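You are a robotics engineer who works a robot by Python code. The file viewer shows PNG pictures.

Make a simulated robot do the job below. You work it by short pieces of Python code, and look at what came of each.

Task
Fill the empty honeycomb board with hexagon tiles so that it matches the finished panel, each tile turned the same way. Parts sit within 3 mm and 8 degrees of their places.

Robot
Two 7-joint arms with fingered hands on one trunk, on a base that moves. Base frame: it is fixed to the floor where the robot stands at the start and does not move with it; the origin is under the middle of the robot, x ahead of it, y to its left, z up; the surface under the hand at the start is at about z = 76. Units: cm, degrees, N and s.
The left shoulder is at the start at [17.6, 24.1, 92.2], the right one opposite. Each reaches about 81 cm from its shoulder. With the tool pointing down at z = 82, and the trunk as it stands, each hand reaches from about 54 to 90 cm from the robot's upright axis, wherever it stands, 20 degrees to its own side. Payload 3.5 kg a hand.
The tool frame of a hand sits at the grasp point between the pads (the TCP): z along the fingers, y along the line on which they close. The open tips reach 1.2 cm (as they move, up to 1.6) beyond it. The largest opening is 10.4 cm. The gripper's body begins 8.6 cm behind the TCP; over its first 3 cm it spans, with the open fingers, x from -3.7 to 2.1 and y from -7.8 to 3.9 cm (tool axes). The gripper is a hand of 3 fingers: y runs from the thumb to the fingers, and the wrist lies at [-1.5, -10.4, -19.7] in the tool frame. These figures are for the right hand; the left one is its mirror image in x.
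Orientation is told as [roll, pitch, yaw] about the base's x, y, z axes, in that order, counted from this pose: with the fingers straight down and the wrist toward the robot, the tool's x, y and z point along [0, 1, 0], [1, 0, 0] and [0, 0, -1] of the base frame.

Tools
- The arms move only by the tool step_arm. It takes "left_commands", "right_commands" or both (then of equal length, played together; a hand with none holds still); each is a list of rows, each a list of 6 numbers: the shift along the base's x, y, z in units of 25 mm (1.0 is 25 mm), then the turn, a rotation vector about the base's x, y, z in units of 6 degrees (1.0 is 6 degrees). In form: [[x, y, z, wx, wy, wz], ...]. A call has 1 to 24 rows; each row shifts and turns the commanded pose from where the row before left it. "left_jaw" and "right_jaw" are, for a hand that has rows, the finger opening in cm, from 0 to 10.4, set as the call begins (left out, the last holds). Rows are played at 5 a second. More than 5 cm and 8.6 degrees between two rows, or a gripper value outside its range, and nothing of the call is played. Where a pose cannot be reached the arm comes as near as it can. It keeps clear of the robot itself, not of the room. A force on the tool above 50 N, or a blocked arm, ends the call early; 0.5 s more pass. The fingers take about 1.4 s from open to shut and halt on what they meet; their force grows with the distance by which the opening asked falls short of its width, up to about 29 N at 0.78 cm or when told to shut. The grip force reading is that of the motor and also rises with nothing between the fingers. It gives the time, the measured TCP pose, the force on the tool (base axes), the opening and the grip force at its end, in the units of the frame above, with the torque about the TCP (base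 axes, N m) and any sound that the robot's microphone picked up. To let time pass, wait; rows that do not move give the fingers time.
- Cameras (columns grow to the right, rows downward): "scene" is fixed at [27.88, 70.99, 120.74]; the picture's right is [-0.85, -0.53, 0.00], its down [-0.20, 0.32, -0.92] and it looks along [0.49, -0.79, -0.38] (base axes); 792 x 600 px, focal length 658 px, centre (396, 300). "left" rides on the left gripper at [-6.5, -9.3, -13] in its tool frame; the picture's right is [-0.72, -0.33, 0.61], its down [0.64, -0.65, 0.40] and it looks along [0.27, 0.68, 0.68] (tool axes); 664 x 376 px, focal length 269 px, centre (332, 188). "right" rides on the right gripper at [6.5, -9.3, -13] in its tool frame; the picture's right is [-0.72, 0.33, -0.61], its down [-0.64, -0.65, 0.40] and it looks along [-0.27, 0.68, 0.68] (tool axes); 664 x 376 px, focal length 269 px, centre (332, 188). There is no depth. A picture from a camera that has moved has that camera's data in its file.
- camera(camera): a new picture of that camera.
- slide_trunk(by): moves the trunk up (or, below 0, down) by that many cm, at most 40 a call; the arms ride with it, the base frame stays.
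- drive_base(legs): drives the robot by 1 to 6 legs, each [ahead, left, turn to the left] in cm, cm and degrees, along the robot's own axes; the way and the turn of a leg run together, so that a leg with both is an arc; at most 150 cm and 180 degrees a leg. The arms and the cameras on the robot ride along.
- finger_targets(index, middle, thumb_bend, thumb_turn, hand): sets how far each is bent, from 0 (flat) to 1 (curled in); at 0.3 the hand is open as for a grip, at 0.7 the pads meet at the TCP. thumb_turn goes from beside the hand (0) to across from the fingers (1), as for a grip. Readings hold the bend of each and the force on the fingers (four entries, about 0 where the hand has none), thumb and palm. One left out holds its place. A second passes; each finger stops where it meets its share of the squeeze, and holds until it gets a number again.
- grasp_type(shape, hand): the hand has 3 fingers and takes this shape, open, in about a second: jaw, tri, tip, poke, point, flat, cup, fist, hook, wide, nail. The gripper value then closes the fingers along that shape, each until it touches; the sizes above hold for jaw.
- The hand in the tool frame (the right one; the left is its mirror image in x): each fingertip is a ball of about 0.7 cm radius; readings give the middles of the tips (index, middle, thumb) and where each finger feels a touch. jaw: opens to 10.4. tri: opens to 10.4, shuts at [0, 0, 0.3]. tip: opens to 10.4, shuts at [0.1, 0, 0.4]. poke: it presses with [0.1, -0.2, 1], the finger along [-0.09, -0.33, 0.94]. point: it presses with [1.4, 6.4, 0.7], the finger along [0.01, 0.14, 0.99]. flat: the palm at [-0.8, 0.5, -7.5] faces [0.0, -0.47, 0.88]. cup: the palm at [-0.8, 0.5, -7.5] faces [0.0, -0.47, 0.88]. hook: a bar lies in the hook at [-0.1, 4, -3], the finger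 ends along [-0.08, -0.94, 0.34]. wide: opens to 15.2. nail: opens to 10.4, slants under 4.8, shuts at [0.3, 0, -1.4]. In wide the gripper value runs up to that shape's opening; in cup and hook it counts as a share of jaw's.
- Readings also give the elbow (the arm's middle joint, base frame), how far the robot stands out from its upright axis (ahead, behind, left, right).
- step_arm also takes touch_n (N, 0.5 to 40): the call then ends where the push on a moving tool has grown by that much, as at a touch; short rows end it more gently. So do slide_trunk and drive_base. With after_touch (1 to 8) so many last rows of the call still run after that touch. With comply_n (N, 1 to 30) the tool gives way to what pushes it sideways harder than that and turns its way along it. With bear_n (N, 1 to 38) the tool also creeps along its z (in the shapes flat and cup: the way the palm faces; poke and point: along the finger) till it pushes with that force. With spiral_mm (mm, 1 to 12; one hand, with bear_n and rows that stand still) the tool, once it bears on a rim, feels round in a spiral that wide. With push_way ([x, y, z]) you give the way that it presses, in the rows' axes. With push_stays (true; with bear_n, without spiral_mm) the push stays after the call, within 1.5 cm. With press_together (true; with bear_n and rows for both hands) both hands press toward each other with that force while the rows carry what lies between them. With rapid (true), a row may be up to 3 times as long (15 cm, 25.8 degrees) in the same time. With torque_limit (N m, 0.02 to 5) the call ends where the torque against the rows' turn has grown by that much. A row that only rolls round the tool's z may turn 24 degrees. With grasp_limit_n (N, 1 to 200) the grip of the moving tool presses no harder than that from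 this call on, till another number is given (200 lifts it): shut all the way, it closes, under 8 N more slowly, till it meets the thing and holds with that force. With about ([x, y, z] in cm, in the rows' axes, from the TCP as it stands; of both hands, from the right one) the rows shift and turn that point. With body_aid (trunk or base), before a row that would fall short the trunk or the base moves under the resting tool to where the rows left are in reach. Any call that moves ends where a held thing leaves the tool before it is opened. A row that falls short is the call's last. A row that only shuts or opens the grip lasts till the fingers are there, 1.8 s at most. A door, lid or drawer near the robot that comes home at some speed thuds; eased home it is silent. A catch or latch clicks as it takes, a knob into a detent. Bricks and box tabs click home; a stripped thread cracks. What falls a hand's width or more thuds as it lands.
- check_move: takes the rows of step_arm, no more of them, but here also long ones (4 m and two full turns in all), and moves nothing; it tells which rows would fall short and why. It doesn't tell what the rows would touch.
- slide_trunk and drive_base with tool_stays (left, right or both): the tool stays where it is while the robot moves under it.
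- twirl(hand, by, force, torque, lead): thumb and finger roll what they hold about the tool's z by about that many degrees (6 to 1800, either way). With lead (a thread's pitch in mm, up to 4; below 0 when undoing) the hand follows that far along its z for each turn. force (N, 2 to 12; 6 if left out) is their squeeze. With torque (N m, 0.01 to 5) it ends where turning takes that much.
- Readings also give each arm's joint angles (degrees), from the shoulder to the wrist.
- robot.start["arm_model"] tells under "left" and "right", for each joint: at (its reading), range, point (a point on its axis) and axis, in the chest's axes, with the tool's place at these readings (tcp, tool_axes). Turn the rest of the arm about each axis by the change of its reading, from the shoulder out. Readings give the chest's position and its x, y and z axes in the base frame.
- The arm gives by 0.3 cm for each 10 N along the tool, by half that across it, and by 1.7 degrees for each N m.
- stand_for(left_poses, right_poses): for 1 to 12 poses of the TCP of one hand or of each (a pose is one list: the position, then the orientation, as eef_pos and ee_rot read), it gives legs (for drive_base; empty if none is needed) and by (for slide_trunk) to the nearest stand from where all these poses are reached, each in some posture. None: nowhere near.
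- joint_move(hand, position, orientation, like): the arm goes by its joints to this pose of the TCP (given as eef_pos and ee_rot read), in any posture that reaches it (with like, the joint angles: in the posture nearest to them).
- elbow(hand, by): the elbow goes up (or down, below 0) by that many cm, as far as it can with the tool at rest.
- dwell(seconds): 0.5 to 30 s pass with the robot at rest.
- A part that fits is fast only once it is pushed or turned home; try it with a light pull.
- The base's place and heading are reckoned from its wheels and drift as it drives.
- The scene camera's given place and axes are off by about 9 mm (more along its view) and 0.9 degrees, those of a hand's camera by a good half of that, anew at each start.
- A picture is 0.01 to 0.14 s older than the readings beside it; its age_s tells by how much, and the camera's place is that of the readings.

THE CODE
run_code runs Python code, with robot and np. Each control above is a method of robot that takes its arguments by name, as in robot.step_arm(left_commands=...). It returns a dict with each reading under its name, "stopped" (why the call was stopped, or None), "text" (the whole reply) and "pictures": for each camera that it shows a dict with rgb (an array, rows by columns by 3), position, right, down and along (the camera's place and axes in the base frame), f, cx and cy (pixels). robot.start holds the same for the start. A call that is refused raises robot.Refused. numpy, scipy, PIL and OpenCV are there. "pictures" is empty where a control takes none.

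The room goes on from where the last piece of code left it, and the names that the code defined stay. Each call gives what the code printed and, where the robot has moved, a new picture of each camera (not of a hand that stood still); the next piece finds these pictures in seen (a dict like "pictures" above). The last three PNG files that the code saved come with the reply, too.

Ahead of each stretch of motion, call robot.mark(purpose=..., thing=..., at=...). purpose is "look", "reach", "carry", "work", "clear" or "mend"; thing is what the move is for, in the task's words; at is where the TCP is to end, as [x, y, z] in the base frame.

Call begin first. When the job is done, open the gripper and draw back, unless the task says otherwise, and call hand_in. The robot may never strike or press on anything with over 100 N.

Request:
begin()

```text
The code runs in /workdir/runs/start0.
t: 0.0
left_eef_pos: [51.85, 17.17, 106.31]
left_ee_rot: [0.1, 0.1, 0.0]
left_force: [-0.1, -0.4, 0.7]
left_moment: [0.03, 0.03, 0.0]
left_grip_width: 10.37
left_grip_force: 0.0
left_shape: jaw
left_bend: [0.3, 0.3, 0.3, 0.97]
left_finger forces: [0.1, 0.1, 0.0, 0.0, 0.0, 0.1]
left_fingertips: [[-0.67, 5.81, 0.32], [1.12, 5.92, 0.46], [-0.01, -5.88, 0.23]]
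left_joint angles: [151.9, 36.7, -63.9, 100.0, 93.7, -115.2, 63.9]
left_elbow: [37.4, 40.13, 108.13]
right_eef_pos: [48.23, -29.79, 105.25]
right_ee_rot: [0.0, 0.1, 0.0]
right_force: [-0.1, 0.1, -0.1]
right_moment: [0.01, -0.02, -0.01]
right_grip_width: 10.36
right_grip_force: 0.0
right_shape: jaw
right_bend: [0.3, 0.3, 0.3, 0.97]
right_finger forces: [0.0, 0.1, 0.1, 0.0, 0.0, 0.1]
right_fingertips: [[0.52, 5.88, 0.34], [-1.12, 5.86, 0.37], [0.02, -5.91, 0.21]]
right_joint angles: [155.1, 59.2, -65.0, 107.0, 99.5, -115.2, 50.2]
right_elbow: [30.63, -48.58, 104.42]
trunk travel left (down, up): [-2.5, 72.9]
robot x, y, heading: [0.05, 0.12, -0.1]
stands out: [59.4, 24.0, 47.4, 55.9]
chest position: [15.8, 0.02, 93.05]
chest axes: [[0.8984, 0.0, -0.4392], [0.0, 1.0, 0.0], [0.4392, 0.0, 0.8984]]
at 0 s; pictures: scene, right, left
```

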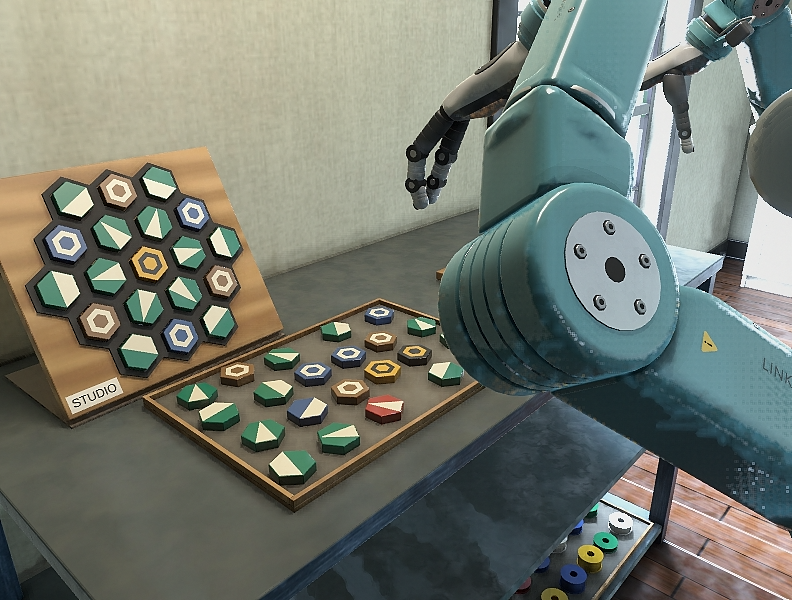

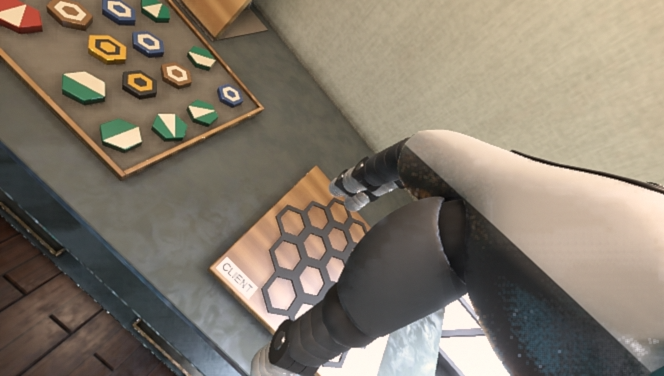

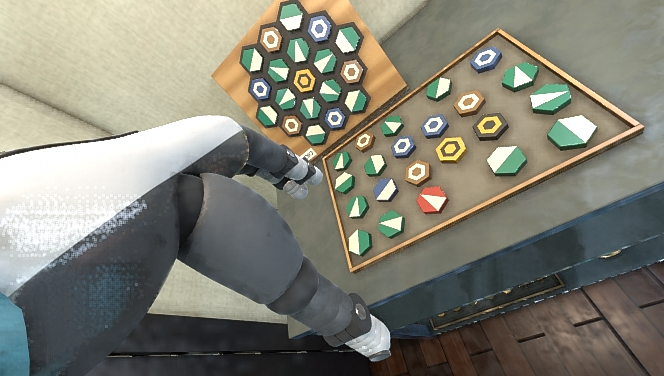

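```python
import numpy as np, cv2
from PIL import Image
S=robot.start
print(S.keys())
P0=S['pictures']
for k,p in P0.items():
    print(k,{a:b for a,b in p.items() if a!='rgb'})
    Image.fromarray(p['rgb']).save(f'start_{k}.png')
print(S['arm_model'])
def crop(rgb,box,s,name):
    im=Image.fromarray(rgb).crop(box); im=im.resize((int(im.width*s),int(im.height*s)),Image.LANCZOS); im.save(name)
crop(P0['scene']['rgb'],(0,130,300,440),4,'a.png')
crop(P0['scene']['rgb'],(130,280,500,520),4,'b.png')
crop(P0['left']['rgb'],(200,0,664,290),3,'c.png')
```

```text
dict_keys(['stopped', 'text', 't', 'left_eef_pos', 'left_ee_rot', 'left_force', 'left_moment', 'left_grip_width', 'left_grip_force', 'left_shape', 'left_bend', 'left_finger forces', 'left_fingertips', 'left_joint angles', 'left_elbow', 'right_eef_pos', 'right_ee_rot', 'right_force', 'right_moment', 'right_grip_width', 'right_grip_force', 'right_shape', 'right_bend', 'right_finger forces', 'right_fingertips', 'right_joint angles', 'right_elbow', 'trunk travel left (down, up)', 'robot x, y, heading', 'stands out', 'chest position', 'chest axes', 'pictures', 'arm_model'])
scene {'position': array([ 27.88,  70.99, 120.74]), 'right': array([-0.8497, -0.5273,  0.    ]), 'down': array([-0.2013,  0.3244, -0.9243]), 'along': array([ 0.4874, -0.7853, -0.3818]), 'f': 658.1, 'cx': 396.0, 'cy': 300.0, 'age_s': 0.068}
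right {'position': array([ 38.86, -23.17, 118.27]), 'right': array([ 0.3276, -0.7182,  0.6139]), 'down': array([-0.6525, -0.6419, -0.4028]), 'along': array([ 0.6833, -0.2686, -0.6789]), 'f': 268.7, 'cx': 332.0, 'cy': 188.0, 'age_s': 0.036}
left {'position': array([ 42.48,  10.69, 119.28]), 'right': array([-0.3259, -0.7183, -0.6147]), 'down': array([-0.6525,  0.6414, -0.4036]), 'along': array([ 0.6842,  0.2695, -0.6776]), 'f': 268.7, 'cx': 332.0, 'cy': 188.0, 'age_s': 0.054}
{'left': {'at': [151.87, 36.71, -63.89, 100.02, 93.69, -115.17, 63.91], 'range': [[-66.0, 170.0], [-23.0, 147.0], [-147.0, 147.0], [2.0, 144.0], [-164.0, 164.0], [-115.0, 115.0], [-172.0, 172.0]], 'point': [[2.0, 17.35, 0.0], [2.0, 24.05, 0.0], [5.42, 29.46, 6.4], [13.01, 40.01, 23.28], [12.24, 34.1, 30.5], [8.48, 18.71, 40.86], [13.39, 18.71, 38.37]], 'axis': [[0.0, -1.0, 0.0], [-0.8819, 0.0, 0.4715], [-0.378, -0.5977, -0.707], [0.9159, -0.3528, -0.1914], [0.1987, 0.8129, -0.5475], [-0.4069, -0.4398, -0.8006], [-0.8915, -0.0001, 0.4531]], 'slides': [False, False, False, False, False, False, False], 'tcp': [26.53, 17.2, 27.73], 'tool_axes': [[-0.0001, 1.0, 0.0], [0.8984, 0.0001, 0.4393], [0.4393, 0.0, -0.8984]]}, 'right': {'at': [155.11, 59.19, -65.0, 107.03, 99.49, -115.17, 50.17], 'range': [[-66.0, 170.0], [-23.0, 147.0], [-147.0, 147.0], [2.0, 144.0], [-164.0, 164.0], [-115.0, 115.0], [-172.0, 172.0]], 'point': [[2.0, -17.35, 0.0], [2.0, -24.05, 0.0], [3.95, -31.82, 4.2], [8.34, -48.62, 16.55], [7.85, -44.4, 24.89], [5.65, -31.23, 38.32], [10.55, -31.23, 35.82]], 'axis': [[0.0, -1.0, 0.0], [0.9071, 0.0, -0.4209], [0.2156, -0.8589, 0.4646], [-0.9749, -0.2164, 0.0522], [-0.1164, 0.6954, 0.7091], [0.348, -0.6402, 0.6849], [0.8914, -0.0002, -0.4532]], 'slides': [False, False, False, False, False, False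, False], 'tcp': [23.69, -29.73, 25.18], 'tool_axes': [[0.0, 1.0, -0.0005], [0.8984, 0.0003, 0.4392], [0.4392, -0.0004, -0.8984]]}}
at 0 s; pictures: a.png, b.png, c.png
```

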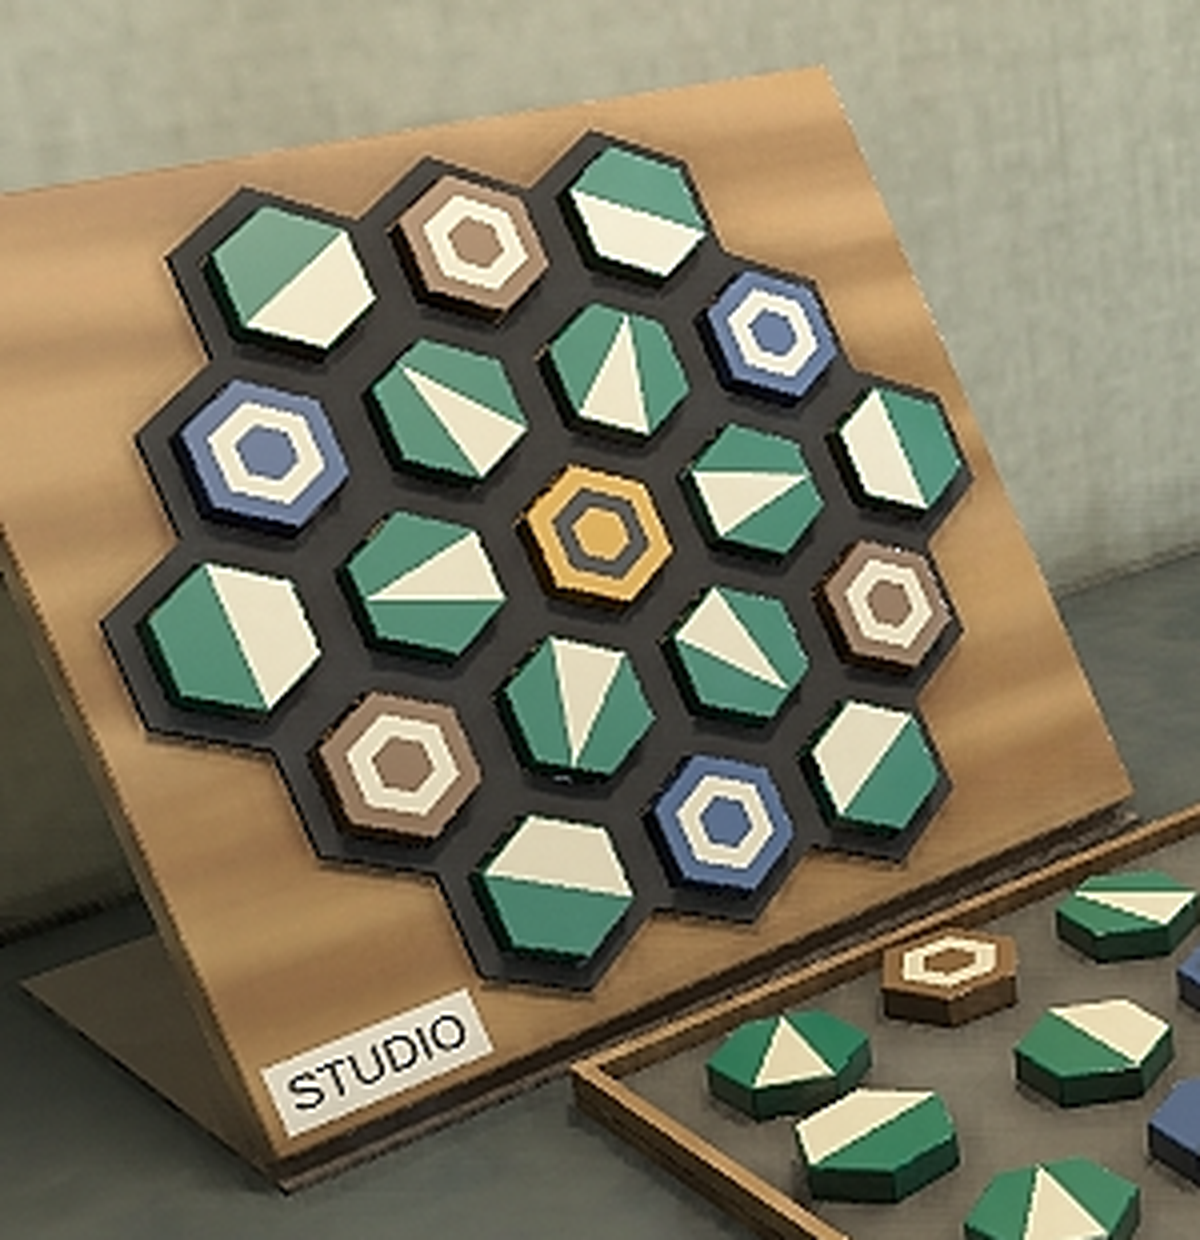

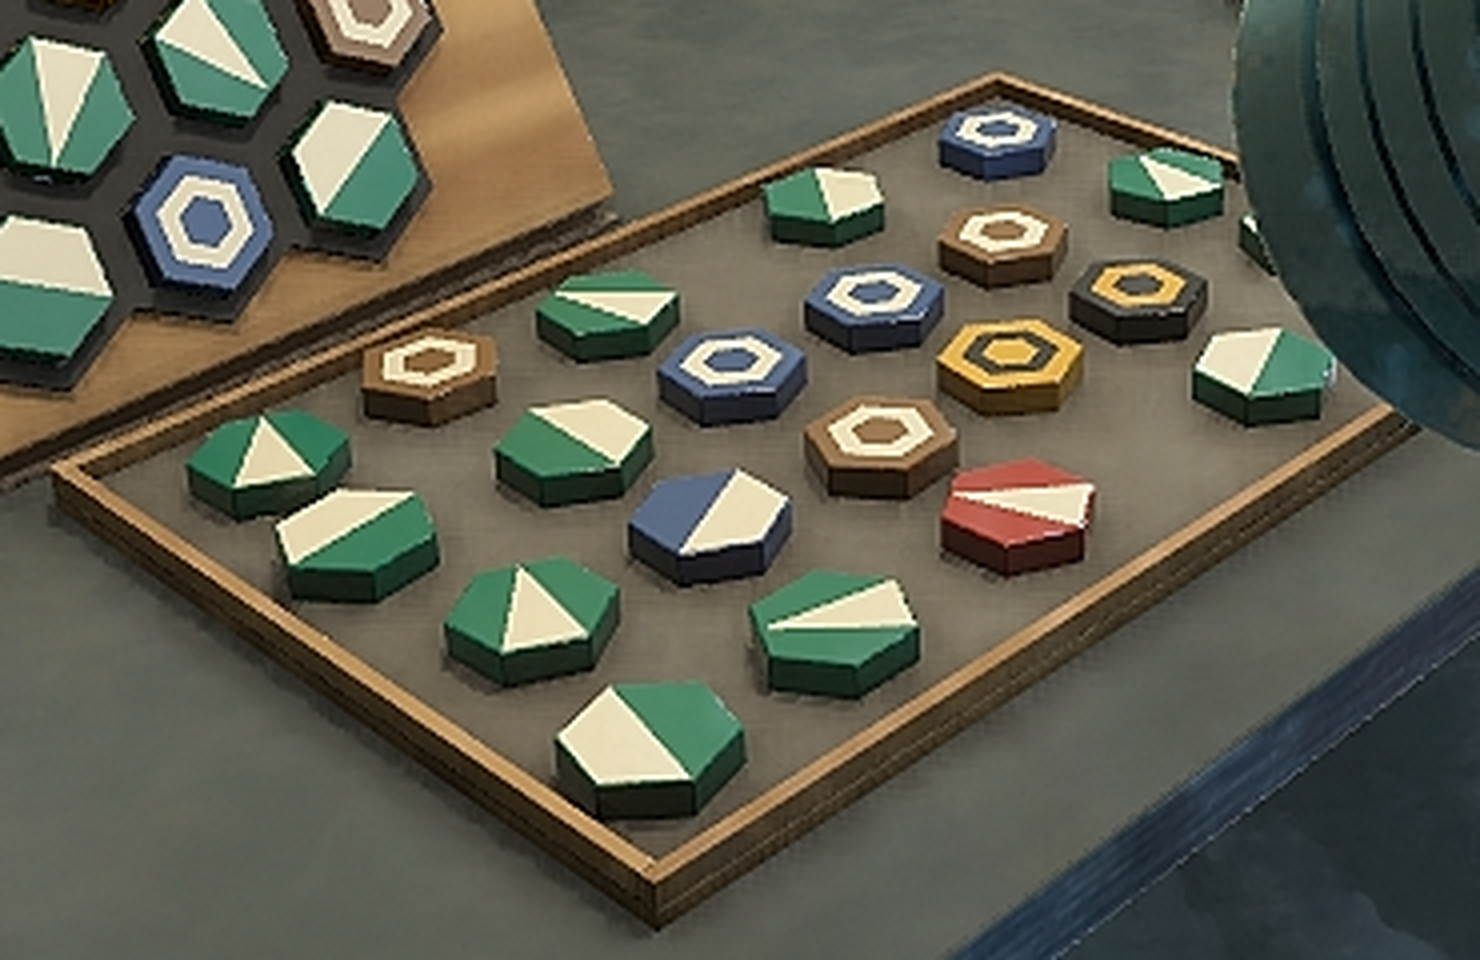

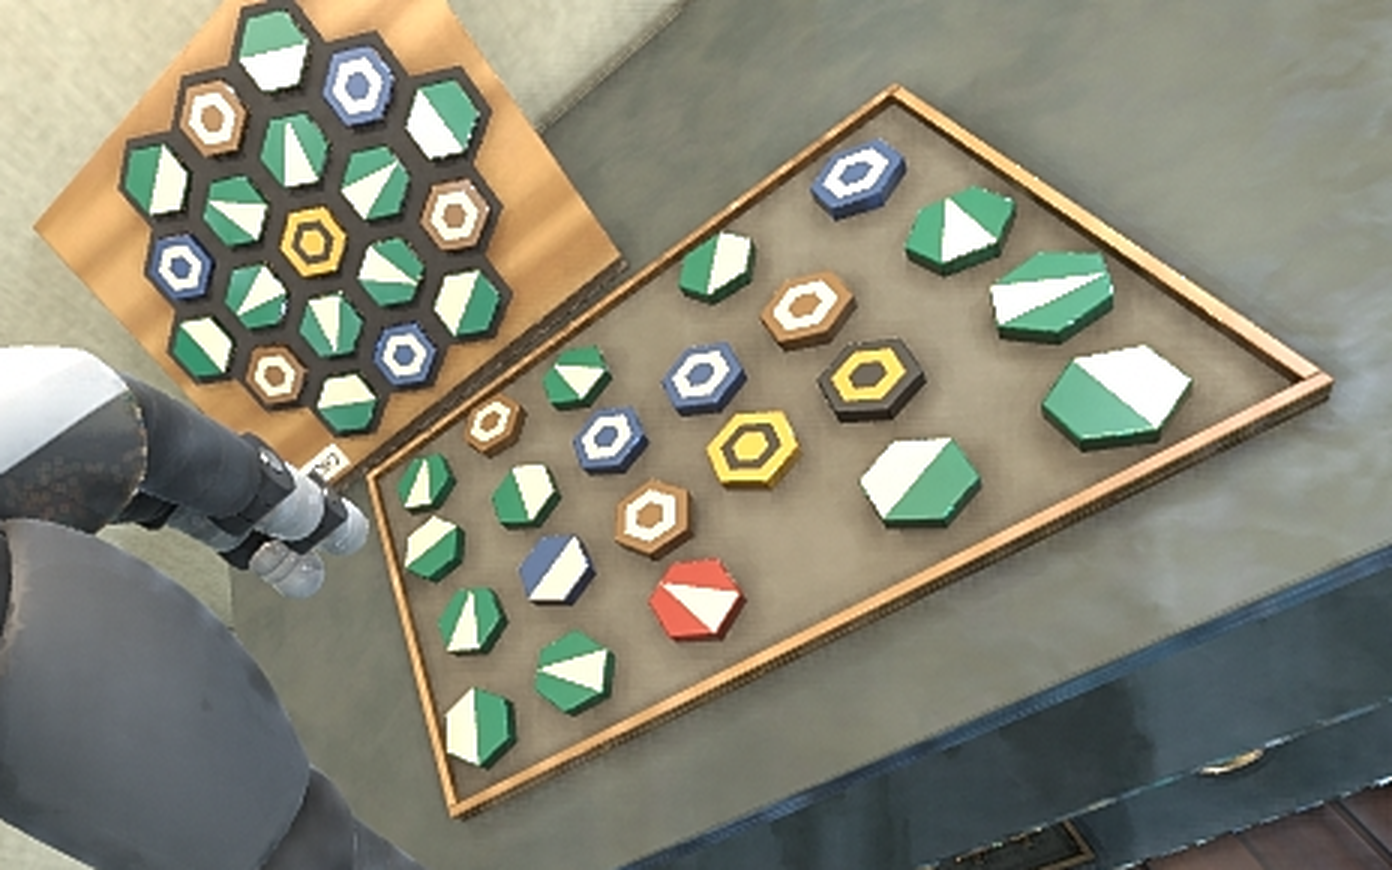

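```python
def proj(p,X):
    X=np.asarray(X,float); d=X-p['position']
    z=d@p['along']
    return np.stack([p['cx']+p['f']*(d@p['right'])/z, p['cy']+p['f']*(d@p['down'])/z],-1)
def ray(p,uv):
    uv=np.asarray(uv,float)
    return p['along']+((uv[...,0:1]-p['cx'])/p['f'])*p['right']+((uv[...,1:2]-p['cy'])/p['f'])*p['down']
def onz(p,uv,z):
    r=ray(p,uv); t=(z-p['position'][2])/r[...,2]
    return p['position']+r*t[...,None]
def ortho(p,z,xr,yr,s=15,grid=True):
    xs=np.arange(xr[1],xr[0],-1/s); ys=np.arange(yr[1],yr[0],-1/s)
    X,Y=np.meshgrid(xs,ys,indexing='ij')
    W=np.stack([X,Y,np.full_like(X,z)],-1)
    uv=proj(p,W).astype(np.float32)-0.5
    back=((W-p['position'])@p['along'])<=0
    uv[back]=-10
    im=cv2.remap(p['rgb'],uv[...,0],uv[...,1],cv2.INTER_CUBIC)
    if grid:
        im=im.copy()
        for x in range(int(np.ceil(xr[0]/5)*5),int(xr[1])+1,5):
            r=int(round((xr[1]-x)*s)); cv2.line(im,(0,r),(12,r),(255,255,0),1); cv2.putText(im,str(x),(14,r+4),0,0.45,(255,255,0),1)
        for y in range(int(np.ceil(yr[0]/5)*5),int(yr[1])+1,5):
            c=int(round((yr[1]-y)*s)); cv2.line(im,(c,0),(c,12),(255,255,0),1); cv2.putText(im,str(y),(c-10,26),0,0.45,(255,255,0),1)
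    return im
for k,n in zip(['scene','left','right'],'abc'):
    Image.fromarray(ortho(P0[k],77,(40,95),(-55,45),13)).save(n+'.png')
```

```text
at 0 s; pictures: a.png, b.png, c.png
```

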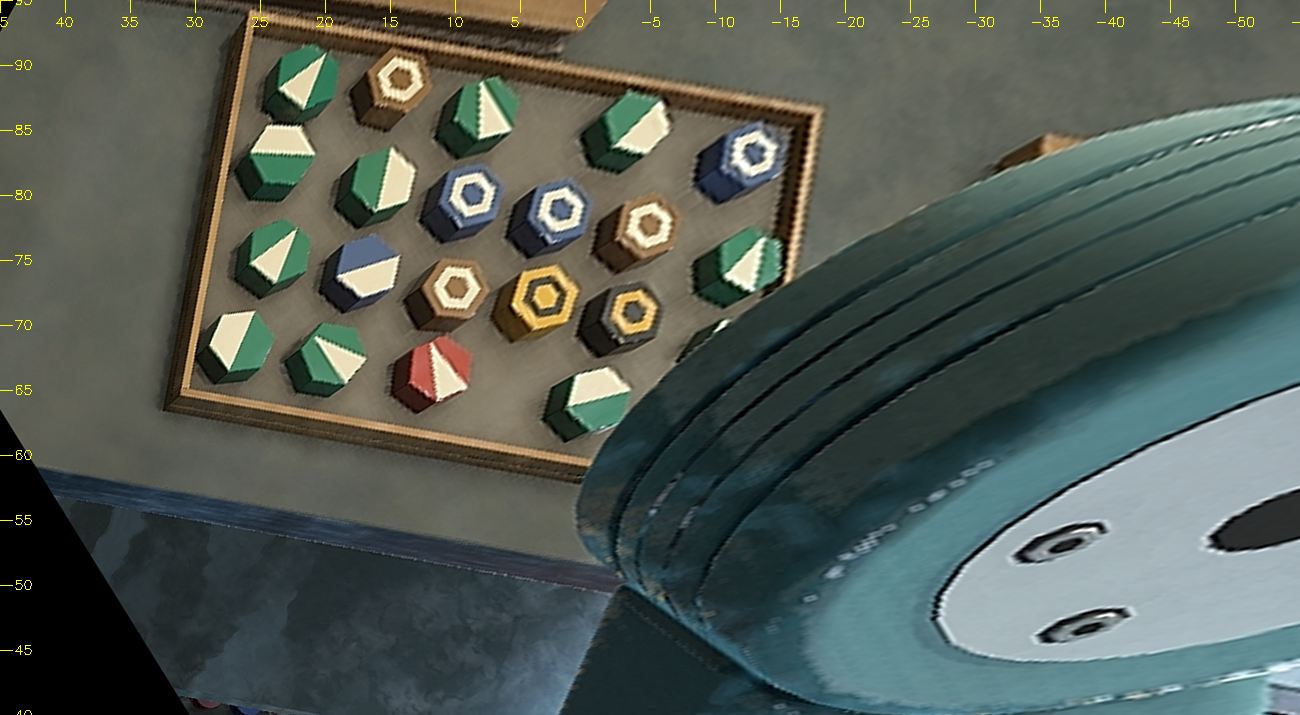

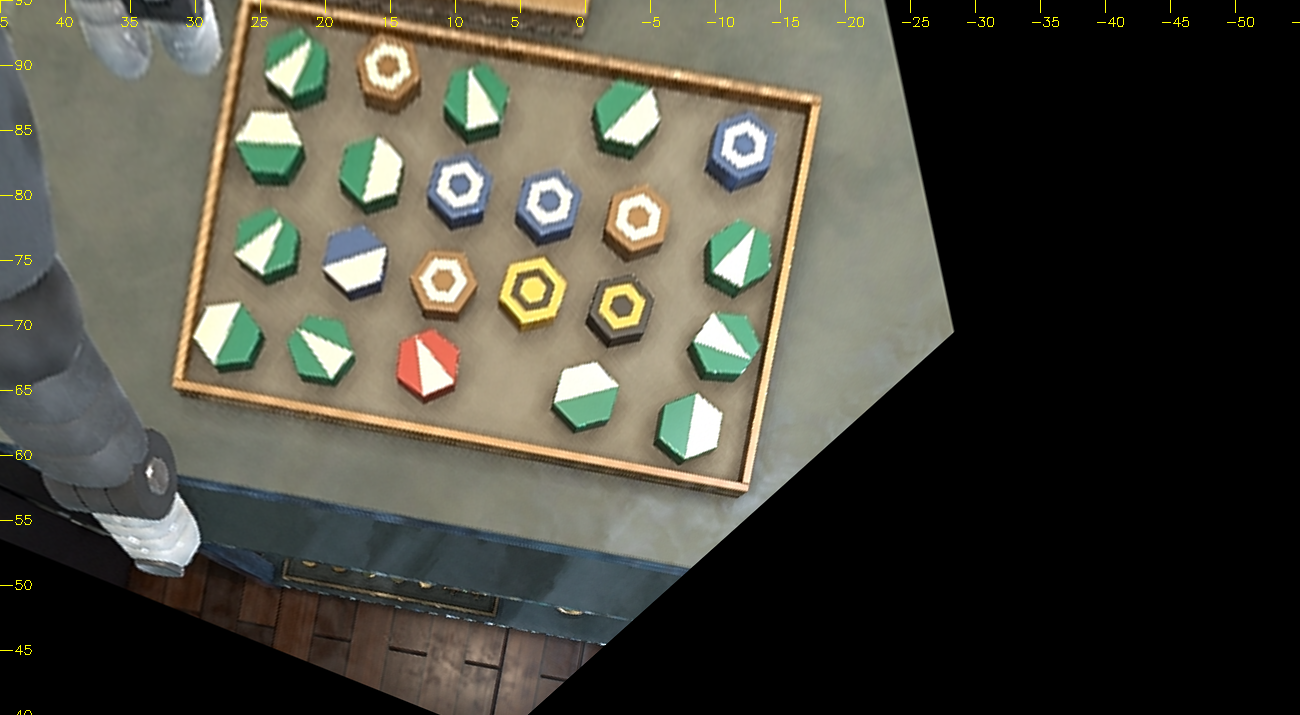

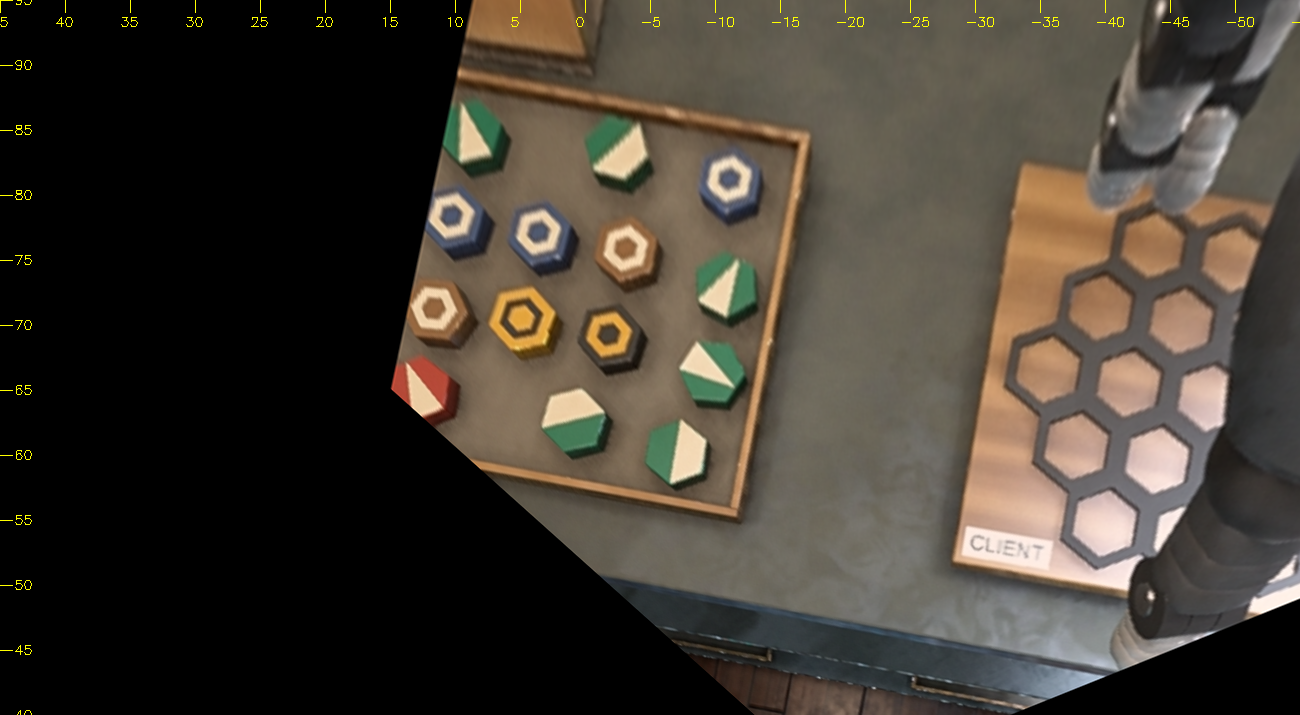

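```python
from scipy.spatial.transform import Rotation as Rot
from scipy.optimize import least_squares
def o2w(c,r,xr=(40,95),yr=(-55,45),s=13): return np.array([xr[1]-r/s, yr[1]-c/s])
# name, kind, px in the left ortho, px in scene ortho, px in right ortho
T0=[('W1','W',(297,66),(308,76),None,-30),('B1','Rbrown',(388,66),(401,78),None,0),('W2','W',(477,97),(488,107),(471,132),12),
('H3','H',(627,114),(638,122),(619,147),45),('U1','Rblue',(744,145),(754,153),(730,178),0),
('H1','H',(269,142),(282,152),None,180),('H2','H',(372,171),(384,177),None,80),('U2','Rblue',(460,185),(474,195),(451,214),0),
('U3','Rblue',(549,201),(561,209),(539,232),0),('B2','Rbrown',(638,216),(649,225),(625,248),0),('W5','W',(739,254),(749,259),(726,283),-20),
('W3','W',(267,243),(279,251),None,-32),('XH','XH',(355,259),(368,266),None,15),('B3','Rbrown',(443,280),(456,286),(434,308),0),
('Y','Ryellow',(533,290),(545,296),(521,317),0),('XD','Rdark',(622,306),(633,311),(608,334),0),('W6','W',(726,343),None,(711,370),-127),
('H4','H',(227,335),(241,340),None,-118),('W4','W',(321,349),(332,353),None,48),('XW','XW',(429,364),(441,366),None,15),
('H5','H',(586,394),(598,395),(574,419),-163),('H6','H',(690,426),None,(677,451),85)]
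def tri(obs):
    A=np.zeros((3,3));b=np.zeros(3)
    for p,uv in obs:
        r=ray(p,uv); r/=np.linalg.norm(r); M=np.eye(3)-np.outer(r,r); A+=M;b+=M@p['position']
    return np.linalg.solve(A,b)
UV0={}
for n,k,l,s_,r,a in T0:
    d={}
    for cam,px in (('left',l),('scene',s_),('right',r)):
        if px: d[cam]=proj(P0[cam],np.r_[o2w(*px),77])
    UV0[n]=d
    out=[n]
    for pr in (('left','scene'),('left','right'),('scene','right')):
        if all(c in d for c in pr): out.append(np.round(tri([(P0[c],d[c]) for c in pr]),1))
    print(*out)
crop(P0['right']['rgb'],(190,150,460,376),5,'a.png')
crop(P0['right']['rgb'],(0,0,280,190),5,'b.png')
```

```text
W1 [88.7 21.9 77.7]
B1 [88.4 15.  77.9]
W2 [86.2  8.3 77.8] [85.1  8.4 78.1] [85.2  8.8 77.5]
H3 [85.  -2.9 77.8] [84.1 -2.7 77.8] [84.1 -2.6 77.5]
U1 [ 82.7 -11.7  77.8] [ 81.6 -11.3  78. ] [ 81.6 -11.1  77.6]
H1 [82.9 23.9 77.8]
H2 [80.9 16.2 77.7]
U2 [79.4  9.6 77.9] [78.5  9.7 78.3] [78.4 10.  77.7]
U3 [78.4  2.9 77.8] [77.3  3.1 78.2] [77.3  3.4 77.6]
B2 [77.2 -3.8 77.8] [76.1 -3.4 78.2] [76.1 -3.2 77.6]
W5 [ 74.6 -11.4  77.7] [ 73.6 -11.   77.9] [ 73.6 -10.8  77.5]
W3 [75.4 24.1 77.7]
XH [74.1 17.5 77.8]
B3 [72.6 10.9 77.8] [71.4 11.  78.3] [71.5 11.4 77.7]
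Y [71.8  4.1 77.8] [70.7  4.3 78.3] [70.7  4.7 77.7]
XD [70.7 -2.6 77.7] [69.5 -2.2 78.3] [69.5 -1.9 77.7]
W6 [ 66.8 -10.   78.2]
H4 [68.5 27.1 77.8]
W4 [67.5 20.1 77.6]
XW [66.4 11.9 77.7]
H5 [64.2  0.1 77.7] [63.1  0.4 78.2] [63.1  0.7 77.7]
H6 [60.8 -7.4 78.1]
at 0 s; pictures: a.png, b.png
```

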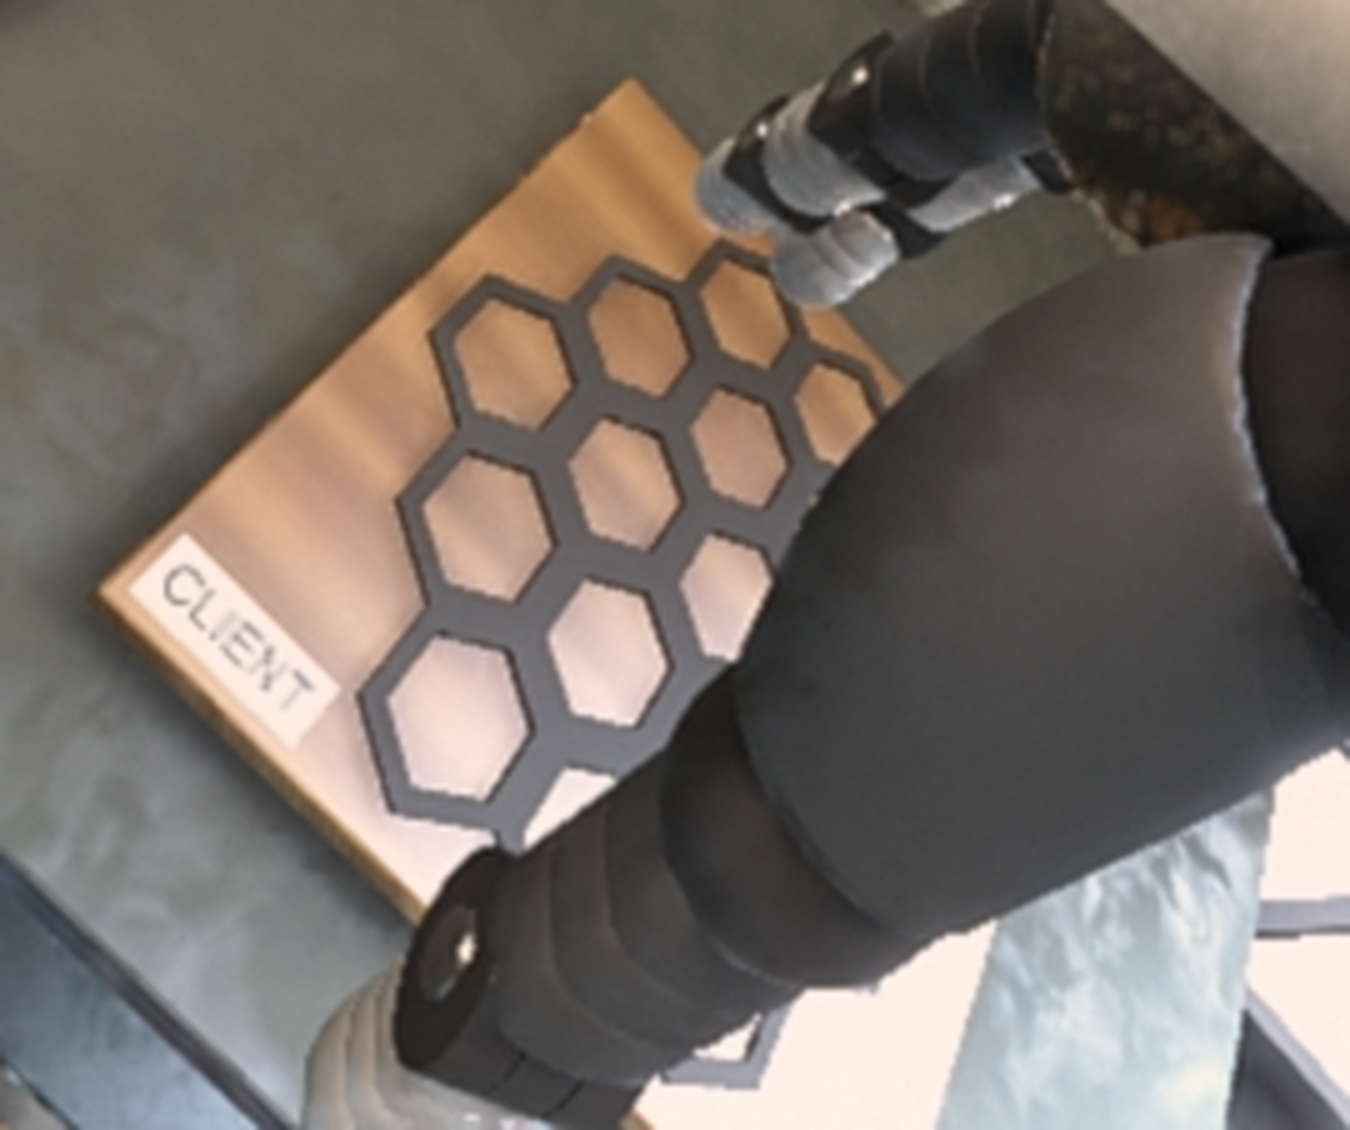

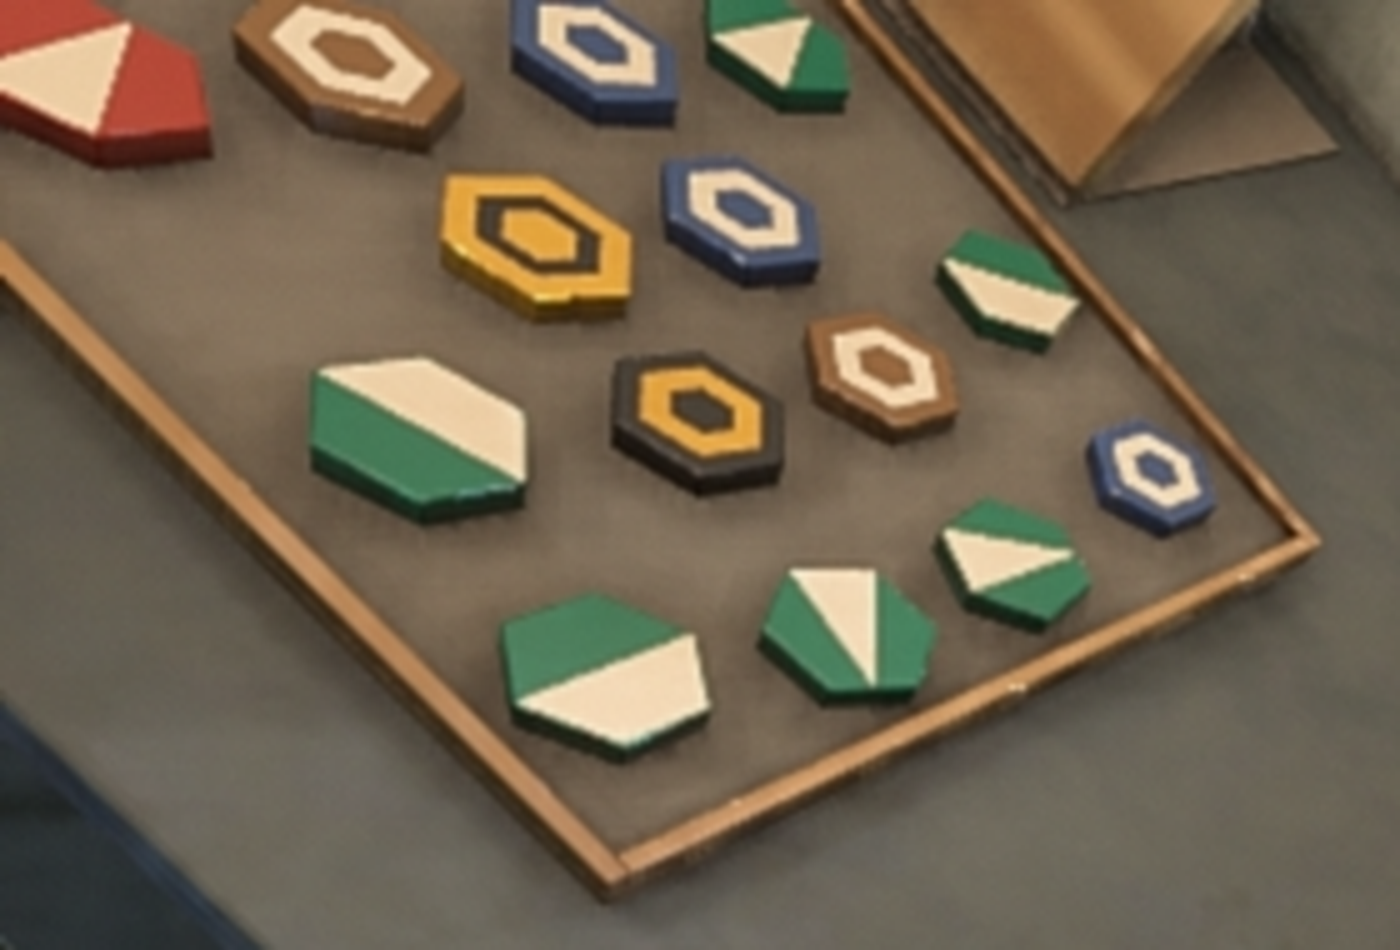

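```python
# panel rectification from scene picture (cell centres seen in the enlarged crop)
cells=[(r,c) for r,n in enumerate([3,4,5,4,3]) for c in range(n)]
def cell_xy(r,c):  # (right, up) in pitches
    n=[3,4,5,4,3][r]; return np.array([c-(n-1)/2,(2-r)*np.sqrt(3)/2])
px={(0,1):(477,243),(1,0):(266,452),(1,3):(772,334),(2,2):(599,533),(3,0):(402,765),(3,3):(889,602),(4,1):(724,822)}
src=np.array([[px[k][0]/4,130+px[k][1]/4] for k in px])-0.5; dst=np.array([[500+150*cell_xy(*k)[0],450-150*cell_xy(*k)[1]] for k in px])
Hh,_=cv2.findHomography(src,dst)
Image.fromarray(cv2.warpPerspective(P0['scene']['rgb'],Hh,(1000,900),flags=cv2.INTER_CUBIC)).save('a.png')

AM=S['arm_model']
R0=np.array([[0,1,0],[1,0,0],[0,0,-1]],float).T
def Rtool(rpy): return Rot.from_euler('xyz',rpy,degrees=True).as_matrix()@R0
def rotm(a,t):
    K=np.array([[0,-a[2],a[1]],[a[2],0,-a[0]],[-a[1],a[0],0]]); return np.eye(3)+np.sin(t)*K+(1-np.cos(t))*K@K
def fk(q,hand='right',full=False):
    m=AM[hand]; R=np.eye(3); t=np.zeros(3); pts=[];axs=[]
    for i in range(7):
        a=np.array(m['axis'][i]);a=a/np.linalg.norm(a);p=np.array(m['point'][i])
        pts.append(R@p+t);axs.append(R@a)
        Ri=rotm(a,np.radians(q[i]-m['at'][i])); t=R@(p-Ri@p)+t; R=R@Ri
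    P=R@np.array(m['tcp'])+t; Rt=R@np.array(m['tool_axes']).T
    return (P,Rt,np.array(pts),np.array(axs)) if full else (P,Rt)
Cp=np.array(S['chest position']); CR=np.array(S['chest axes']).T
P,Rt,pts,axs=fk(AM['right']['at'],full=True)
print(Cp+CR@P, np.round(CR@Rt,3)); print(np.round(Cp+pts@CR.T,1)); print(np.round(axs@CR.T,3))
print(np.linalg.norm(pts[3]-pts[1]),np.linalg.norm(pts[5]-pts[3]))
r=robot.check_move(right_commands=[[8,0,-10,0,0,0]]); print(r['text'])
```

```text
[ 48.142152 -29.71     105.267064] [[-0.  1.  0.]
 [ 1.  0. -0.]
 [-0. -0. -1.]]
[[ 17.6 -17.3  92.2]
 [ 17.6 -24.   92.2]
 [ 21.2 -31.8  95.1]
 [ 30.6 -48.6 104.3]
 [ 33.8 -44.4 112. ]
 [ 37.7 -31.2 125. ]
 [ 41.  -31.2 120.6]]
[[ 0.    -1.     0.   ]
 [ 0.63   0.    -0.777]
 [ 0.398 -0.859  0.323]
 [-0.853 -0.216  0.475]
 [ 0.207  0.695  0.688]
 [ 0.613 -0.64   0.462]
 [ 0.602 -0.    -0.799]]
30.294933569823186 27.99251864338041
every row is in reach
right fingertips at the last pose, as now bent (base frame): [[74.0, -29.1, 80.0], [74.1, -30.8, 79.9], [62.3, -29.7, 80.1]]
at 0 s; pictures: scene, a.png
```

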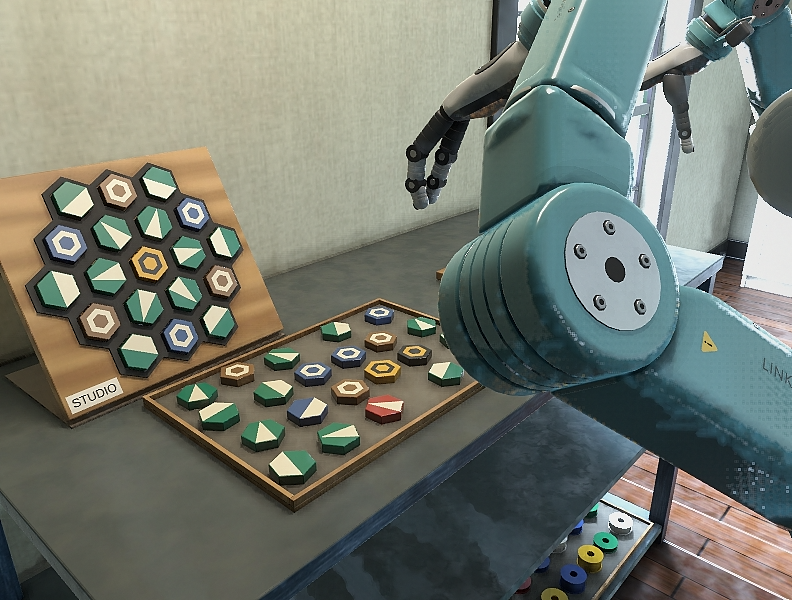

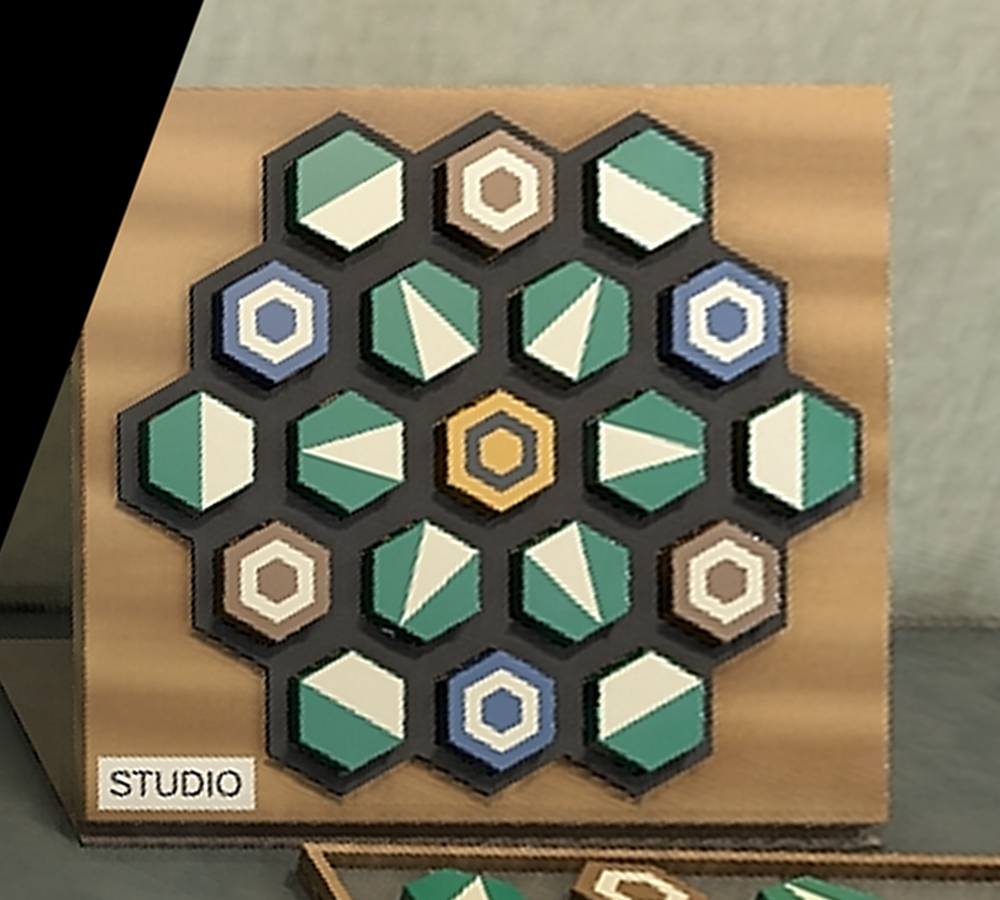

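```python
for h in ('right','left'):
    P,Rt,pts,axs=fk(np.zeros(7),h,full=True)
    print(h,np.round(pts,2),np.round(axs,3),np.round(P,2),np.round(Rt,3),sep='\n')
import scipy; print(scipy.__version__)
import os,time; print(os.cpu_count())
```

```text
right
[[  2.   -17.35   0.  ]
 [  2.   -24.05   0.  ]
 [  2.   -24.05  -9.05]
 [  4.87 -24.05 -30.16]
 [  1.99 -24.06 -39.06]
 [  1.99 -24.06 -58.  ]
 [  1.98 -24.05 -63.5 ]]
[[ 0. -1.  0.]
 [-1.  0.  0.]
 [-0. -0. -1.]
 [ 0. -1.  0.]
 [ 0. -0. -1.]
 [-0. -1.  0.]
 [ 0. -0. -1.]]
[ -1.54 -22.55 -80.04]
[[ 0.     0.799 -0.602]
 [ 1.    -0.     0.   ]
 [-0.    -0.602 -0.799]]
left
[[  2.    17.35   0.  ]
 [  2.    24.05   0.  ]
 [  2.    24.05  -9.05]
 [  4.87  24.05 -30.16]
 [  2.    24.05 -39.07]
 [  1.99  24.05 -58.  ]
 [  1.99  24.05 -63.5 ]]
[[ 0. -1.  0.]
 [ 1.  0. -0.]
 [ 0.  0.  1.]
 [-0. -1.  0.]
 [ 0.  0.  1.]
 [-0. -1.  0.]
 [ 0. -0.  1.]]
[ -1.54  22.54 -80.04]
[[ 0.     0.799 -0.602]
 [ 1.    -0.     0.   ]
 [ 0.    -0.602 -0.799]]
1.16.1
2
at 0 s; pictures: none, as the robot has not moved
```

```python
Z0={h:fk(np.zeros(7),h,full=True) for h in ('right','left')}
LIM=np.array(AM['right']['range'])
def ik_all(P,R,hand,npsi=36):
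    """P,R in chest frame -> array of solutions (n,7), elbow positions (n,3)"""
    P_,R_,pts,axs=Z0[hand]; s=-1 if hand=='right' else 1
    Sh=pts[1];E=pts[3]-Sh;W0=pts[5]-Sh
    Rr=R@R_.T
    W=P-Rr@(P_-pts[5])-Sh; d=np.linalg.norm(W)
    f=W0-E; lu=np.hypot(E[0],E[2]); lf=np.hypot(f[0],f[2])
    c=(d*d-lu*lu-lf*lf)/(2*lu*lf)
    if abs(c)>1: return np.zeros((0,7)),np.zeros((0,3))
    q4=np.arccos(c)+np.arctan2(E[0],-E[2])-np.arctan2(f[0],-f[2])
    R4=rotm(np.array([0,-1.,0]),q4); Wq=E+R4@f
    Ra=Rot.align_vectors([W/d],[Wq/np.linalg.norm(Wq)])[0]
    psi=np.linspace(-np.pi,np.pi,npsi,endpoint=False)
    Rs=Rot.from_rotvec(psi[:,None]*W/d)*Ra
    e=Rs.as_euler('YXZ',degrees=True)
    Rw=(Rs*Rot.from_matrix(R4)).inv()*Rot.from_matrix(Rr)
    w=Rw.as_euler('ZYZ',degrees=True)
    el=Rs.apply(E)+Sh
    wrap=lambda a:(a+180)%360-180
    out=[];els=[]
    for sb in (0,1):
        ee=e if sb==0 else np.c_[e[:,0]+180,180-e[:,1],e[:,2]+180]
        for wb in (0,1):
            ww=w if wb==0 else np.c_[w[:,0]+180,-w[:,1],w[:,2]+180]
            q=wrap(np.c_[-ee[:,0],s*ee[:,1],s*ee[:,2],np.full(npsi,np.degrees(q4)),s*ww[:,0],-ww[:,1],s*ww[:,2]])
            out.append(q);els.append(el)
    return np.vstack(out),np.vstack(els)
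def margin(q): return np.minimum(q-LIM[:,0],LIM[:,1]-q).min(-1)
P,Rt=fk(AM['right']['at']); q,el=ik_all(P,Rt,'right',360); i=np.abs(q-AM['right']['at']).sum(1).argmin(); print(q[i])
P,Rt=fk(AM['left']['at'],'left'); q,el=ik_all(P,Rt,'left',360); i=np.abs(q-AM['left']['at']).sum(1).argmin(); print(q[i])
def chest_for(x,y,hd,cx=15.8,cz=93.05,pitch=26.05):
    Rz=Rot.from_euler('z',hd,degrees=True).as_matrix()
    return np.array([x,y,0])+Rz@np.array([cx,0,cz]), Rz@Rot.from_euler('y',pitch,degrees=True).as_matrix()
def best(pos,yaw,hand,ch,elz=87):
    c,R=ch; q,el=ik_all(R.T@(np.array(pos)-c),R.T@Rtool([0,0,yaw]),hand,24)
    if len(q)==0: return -99,None
    elb=el@R.T+c
    m=margin(q); m=np.minimum(m,q[:,3]-25); m[(elb[:,2]<elz)|(q[:,5]>0)]=-99
    i=m.argmax(); return m[i],q[i]
pts_={'W1':(88.3,22),'H4':(68,27),'U1':(82,-11.4),'H6':(60.8,-7.5),'cL':(65.5,-35),'cR':(61,-59),'cFR':(72.5,-51.5),'cNL':(54.5,-43),'cNR':(52,-55)}
yaws=np.arange(-150,151,15)
def show(st,hand,**k):
    ch=chest_for(*st,**k); print(st,hand,k)
    for n,p in pts_.items():
        print('  %4s'%n,''.join('#' if (m:=best((*p,78.5),y,hand,ch)[0])>10 else '+' if m>0 else '.' for y in yaws))
print('      ',yaws)
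show((18,16,-10),'right'); show((12,-25,-10),'left'); show((18,16,-10),'right',cz=103,pitch=15,cx=10)
```

```text
[ 155.63919333   59.33132273  -65.72300386  107.04454229   99.68881382
 -114.82845706   50.10595264]
[ 152.04513933   36.76554788  -64.12571843  100.0262711    93.81199974
 -115.01083777   63.92620571]
       [-150 -135 -120 -105  -90  -75  -60  -45  -30  -15    0   15   30   45
   60   75   90  105  120  135  150]
(18, 16, -10) right {}
    W1 ...........+++.......
    H4 ..........++######++.
    U1 ..++##############...
    H6 #+++++++.....++######
    cL ++################+++
    cR ############.........
   cFR ..##########.........
   cNL #####################
   cNR ###############.....+
(12, -25, -10) left {}
    W1 ........+########....
    H4 ...+#################
    U1 .+###############+++.
    H6 #####++.......++.+++#
    cL ###############++..++
    cR ...+++++.............
   cFR ...+#####++..........
   cNL ###########++.......+
   cNR .++###++.............
(18, 16, -10) right {'cz': 103, 'pitch': 15, 'cx': 10}
    W1 .....................
    H4 ..........++#####++..
    U1 ....############.....
    H6 #+++++##+++++########
    cL #+################+.+
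    cR ..#########..........
   cFR ...+#######..........
   cNL #####################
   cNR #############+.......
at 0 s; pictures: none, as the robot has not moved
```

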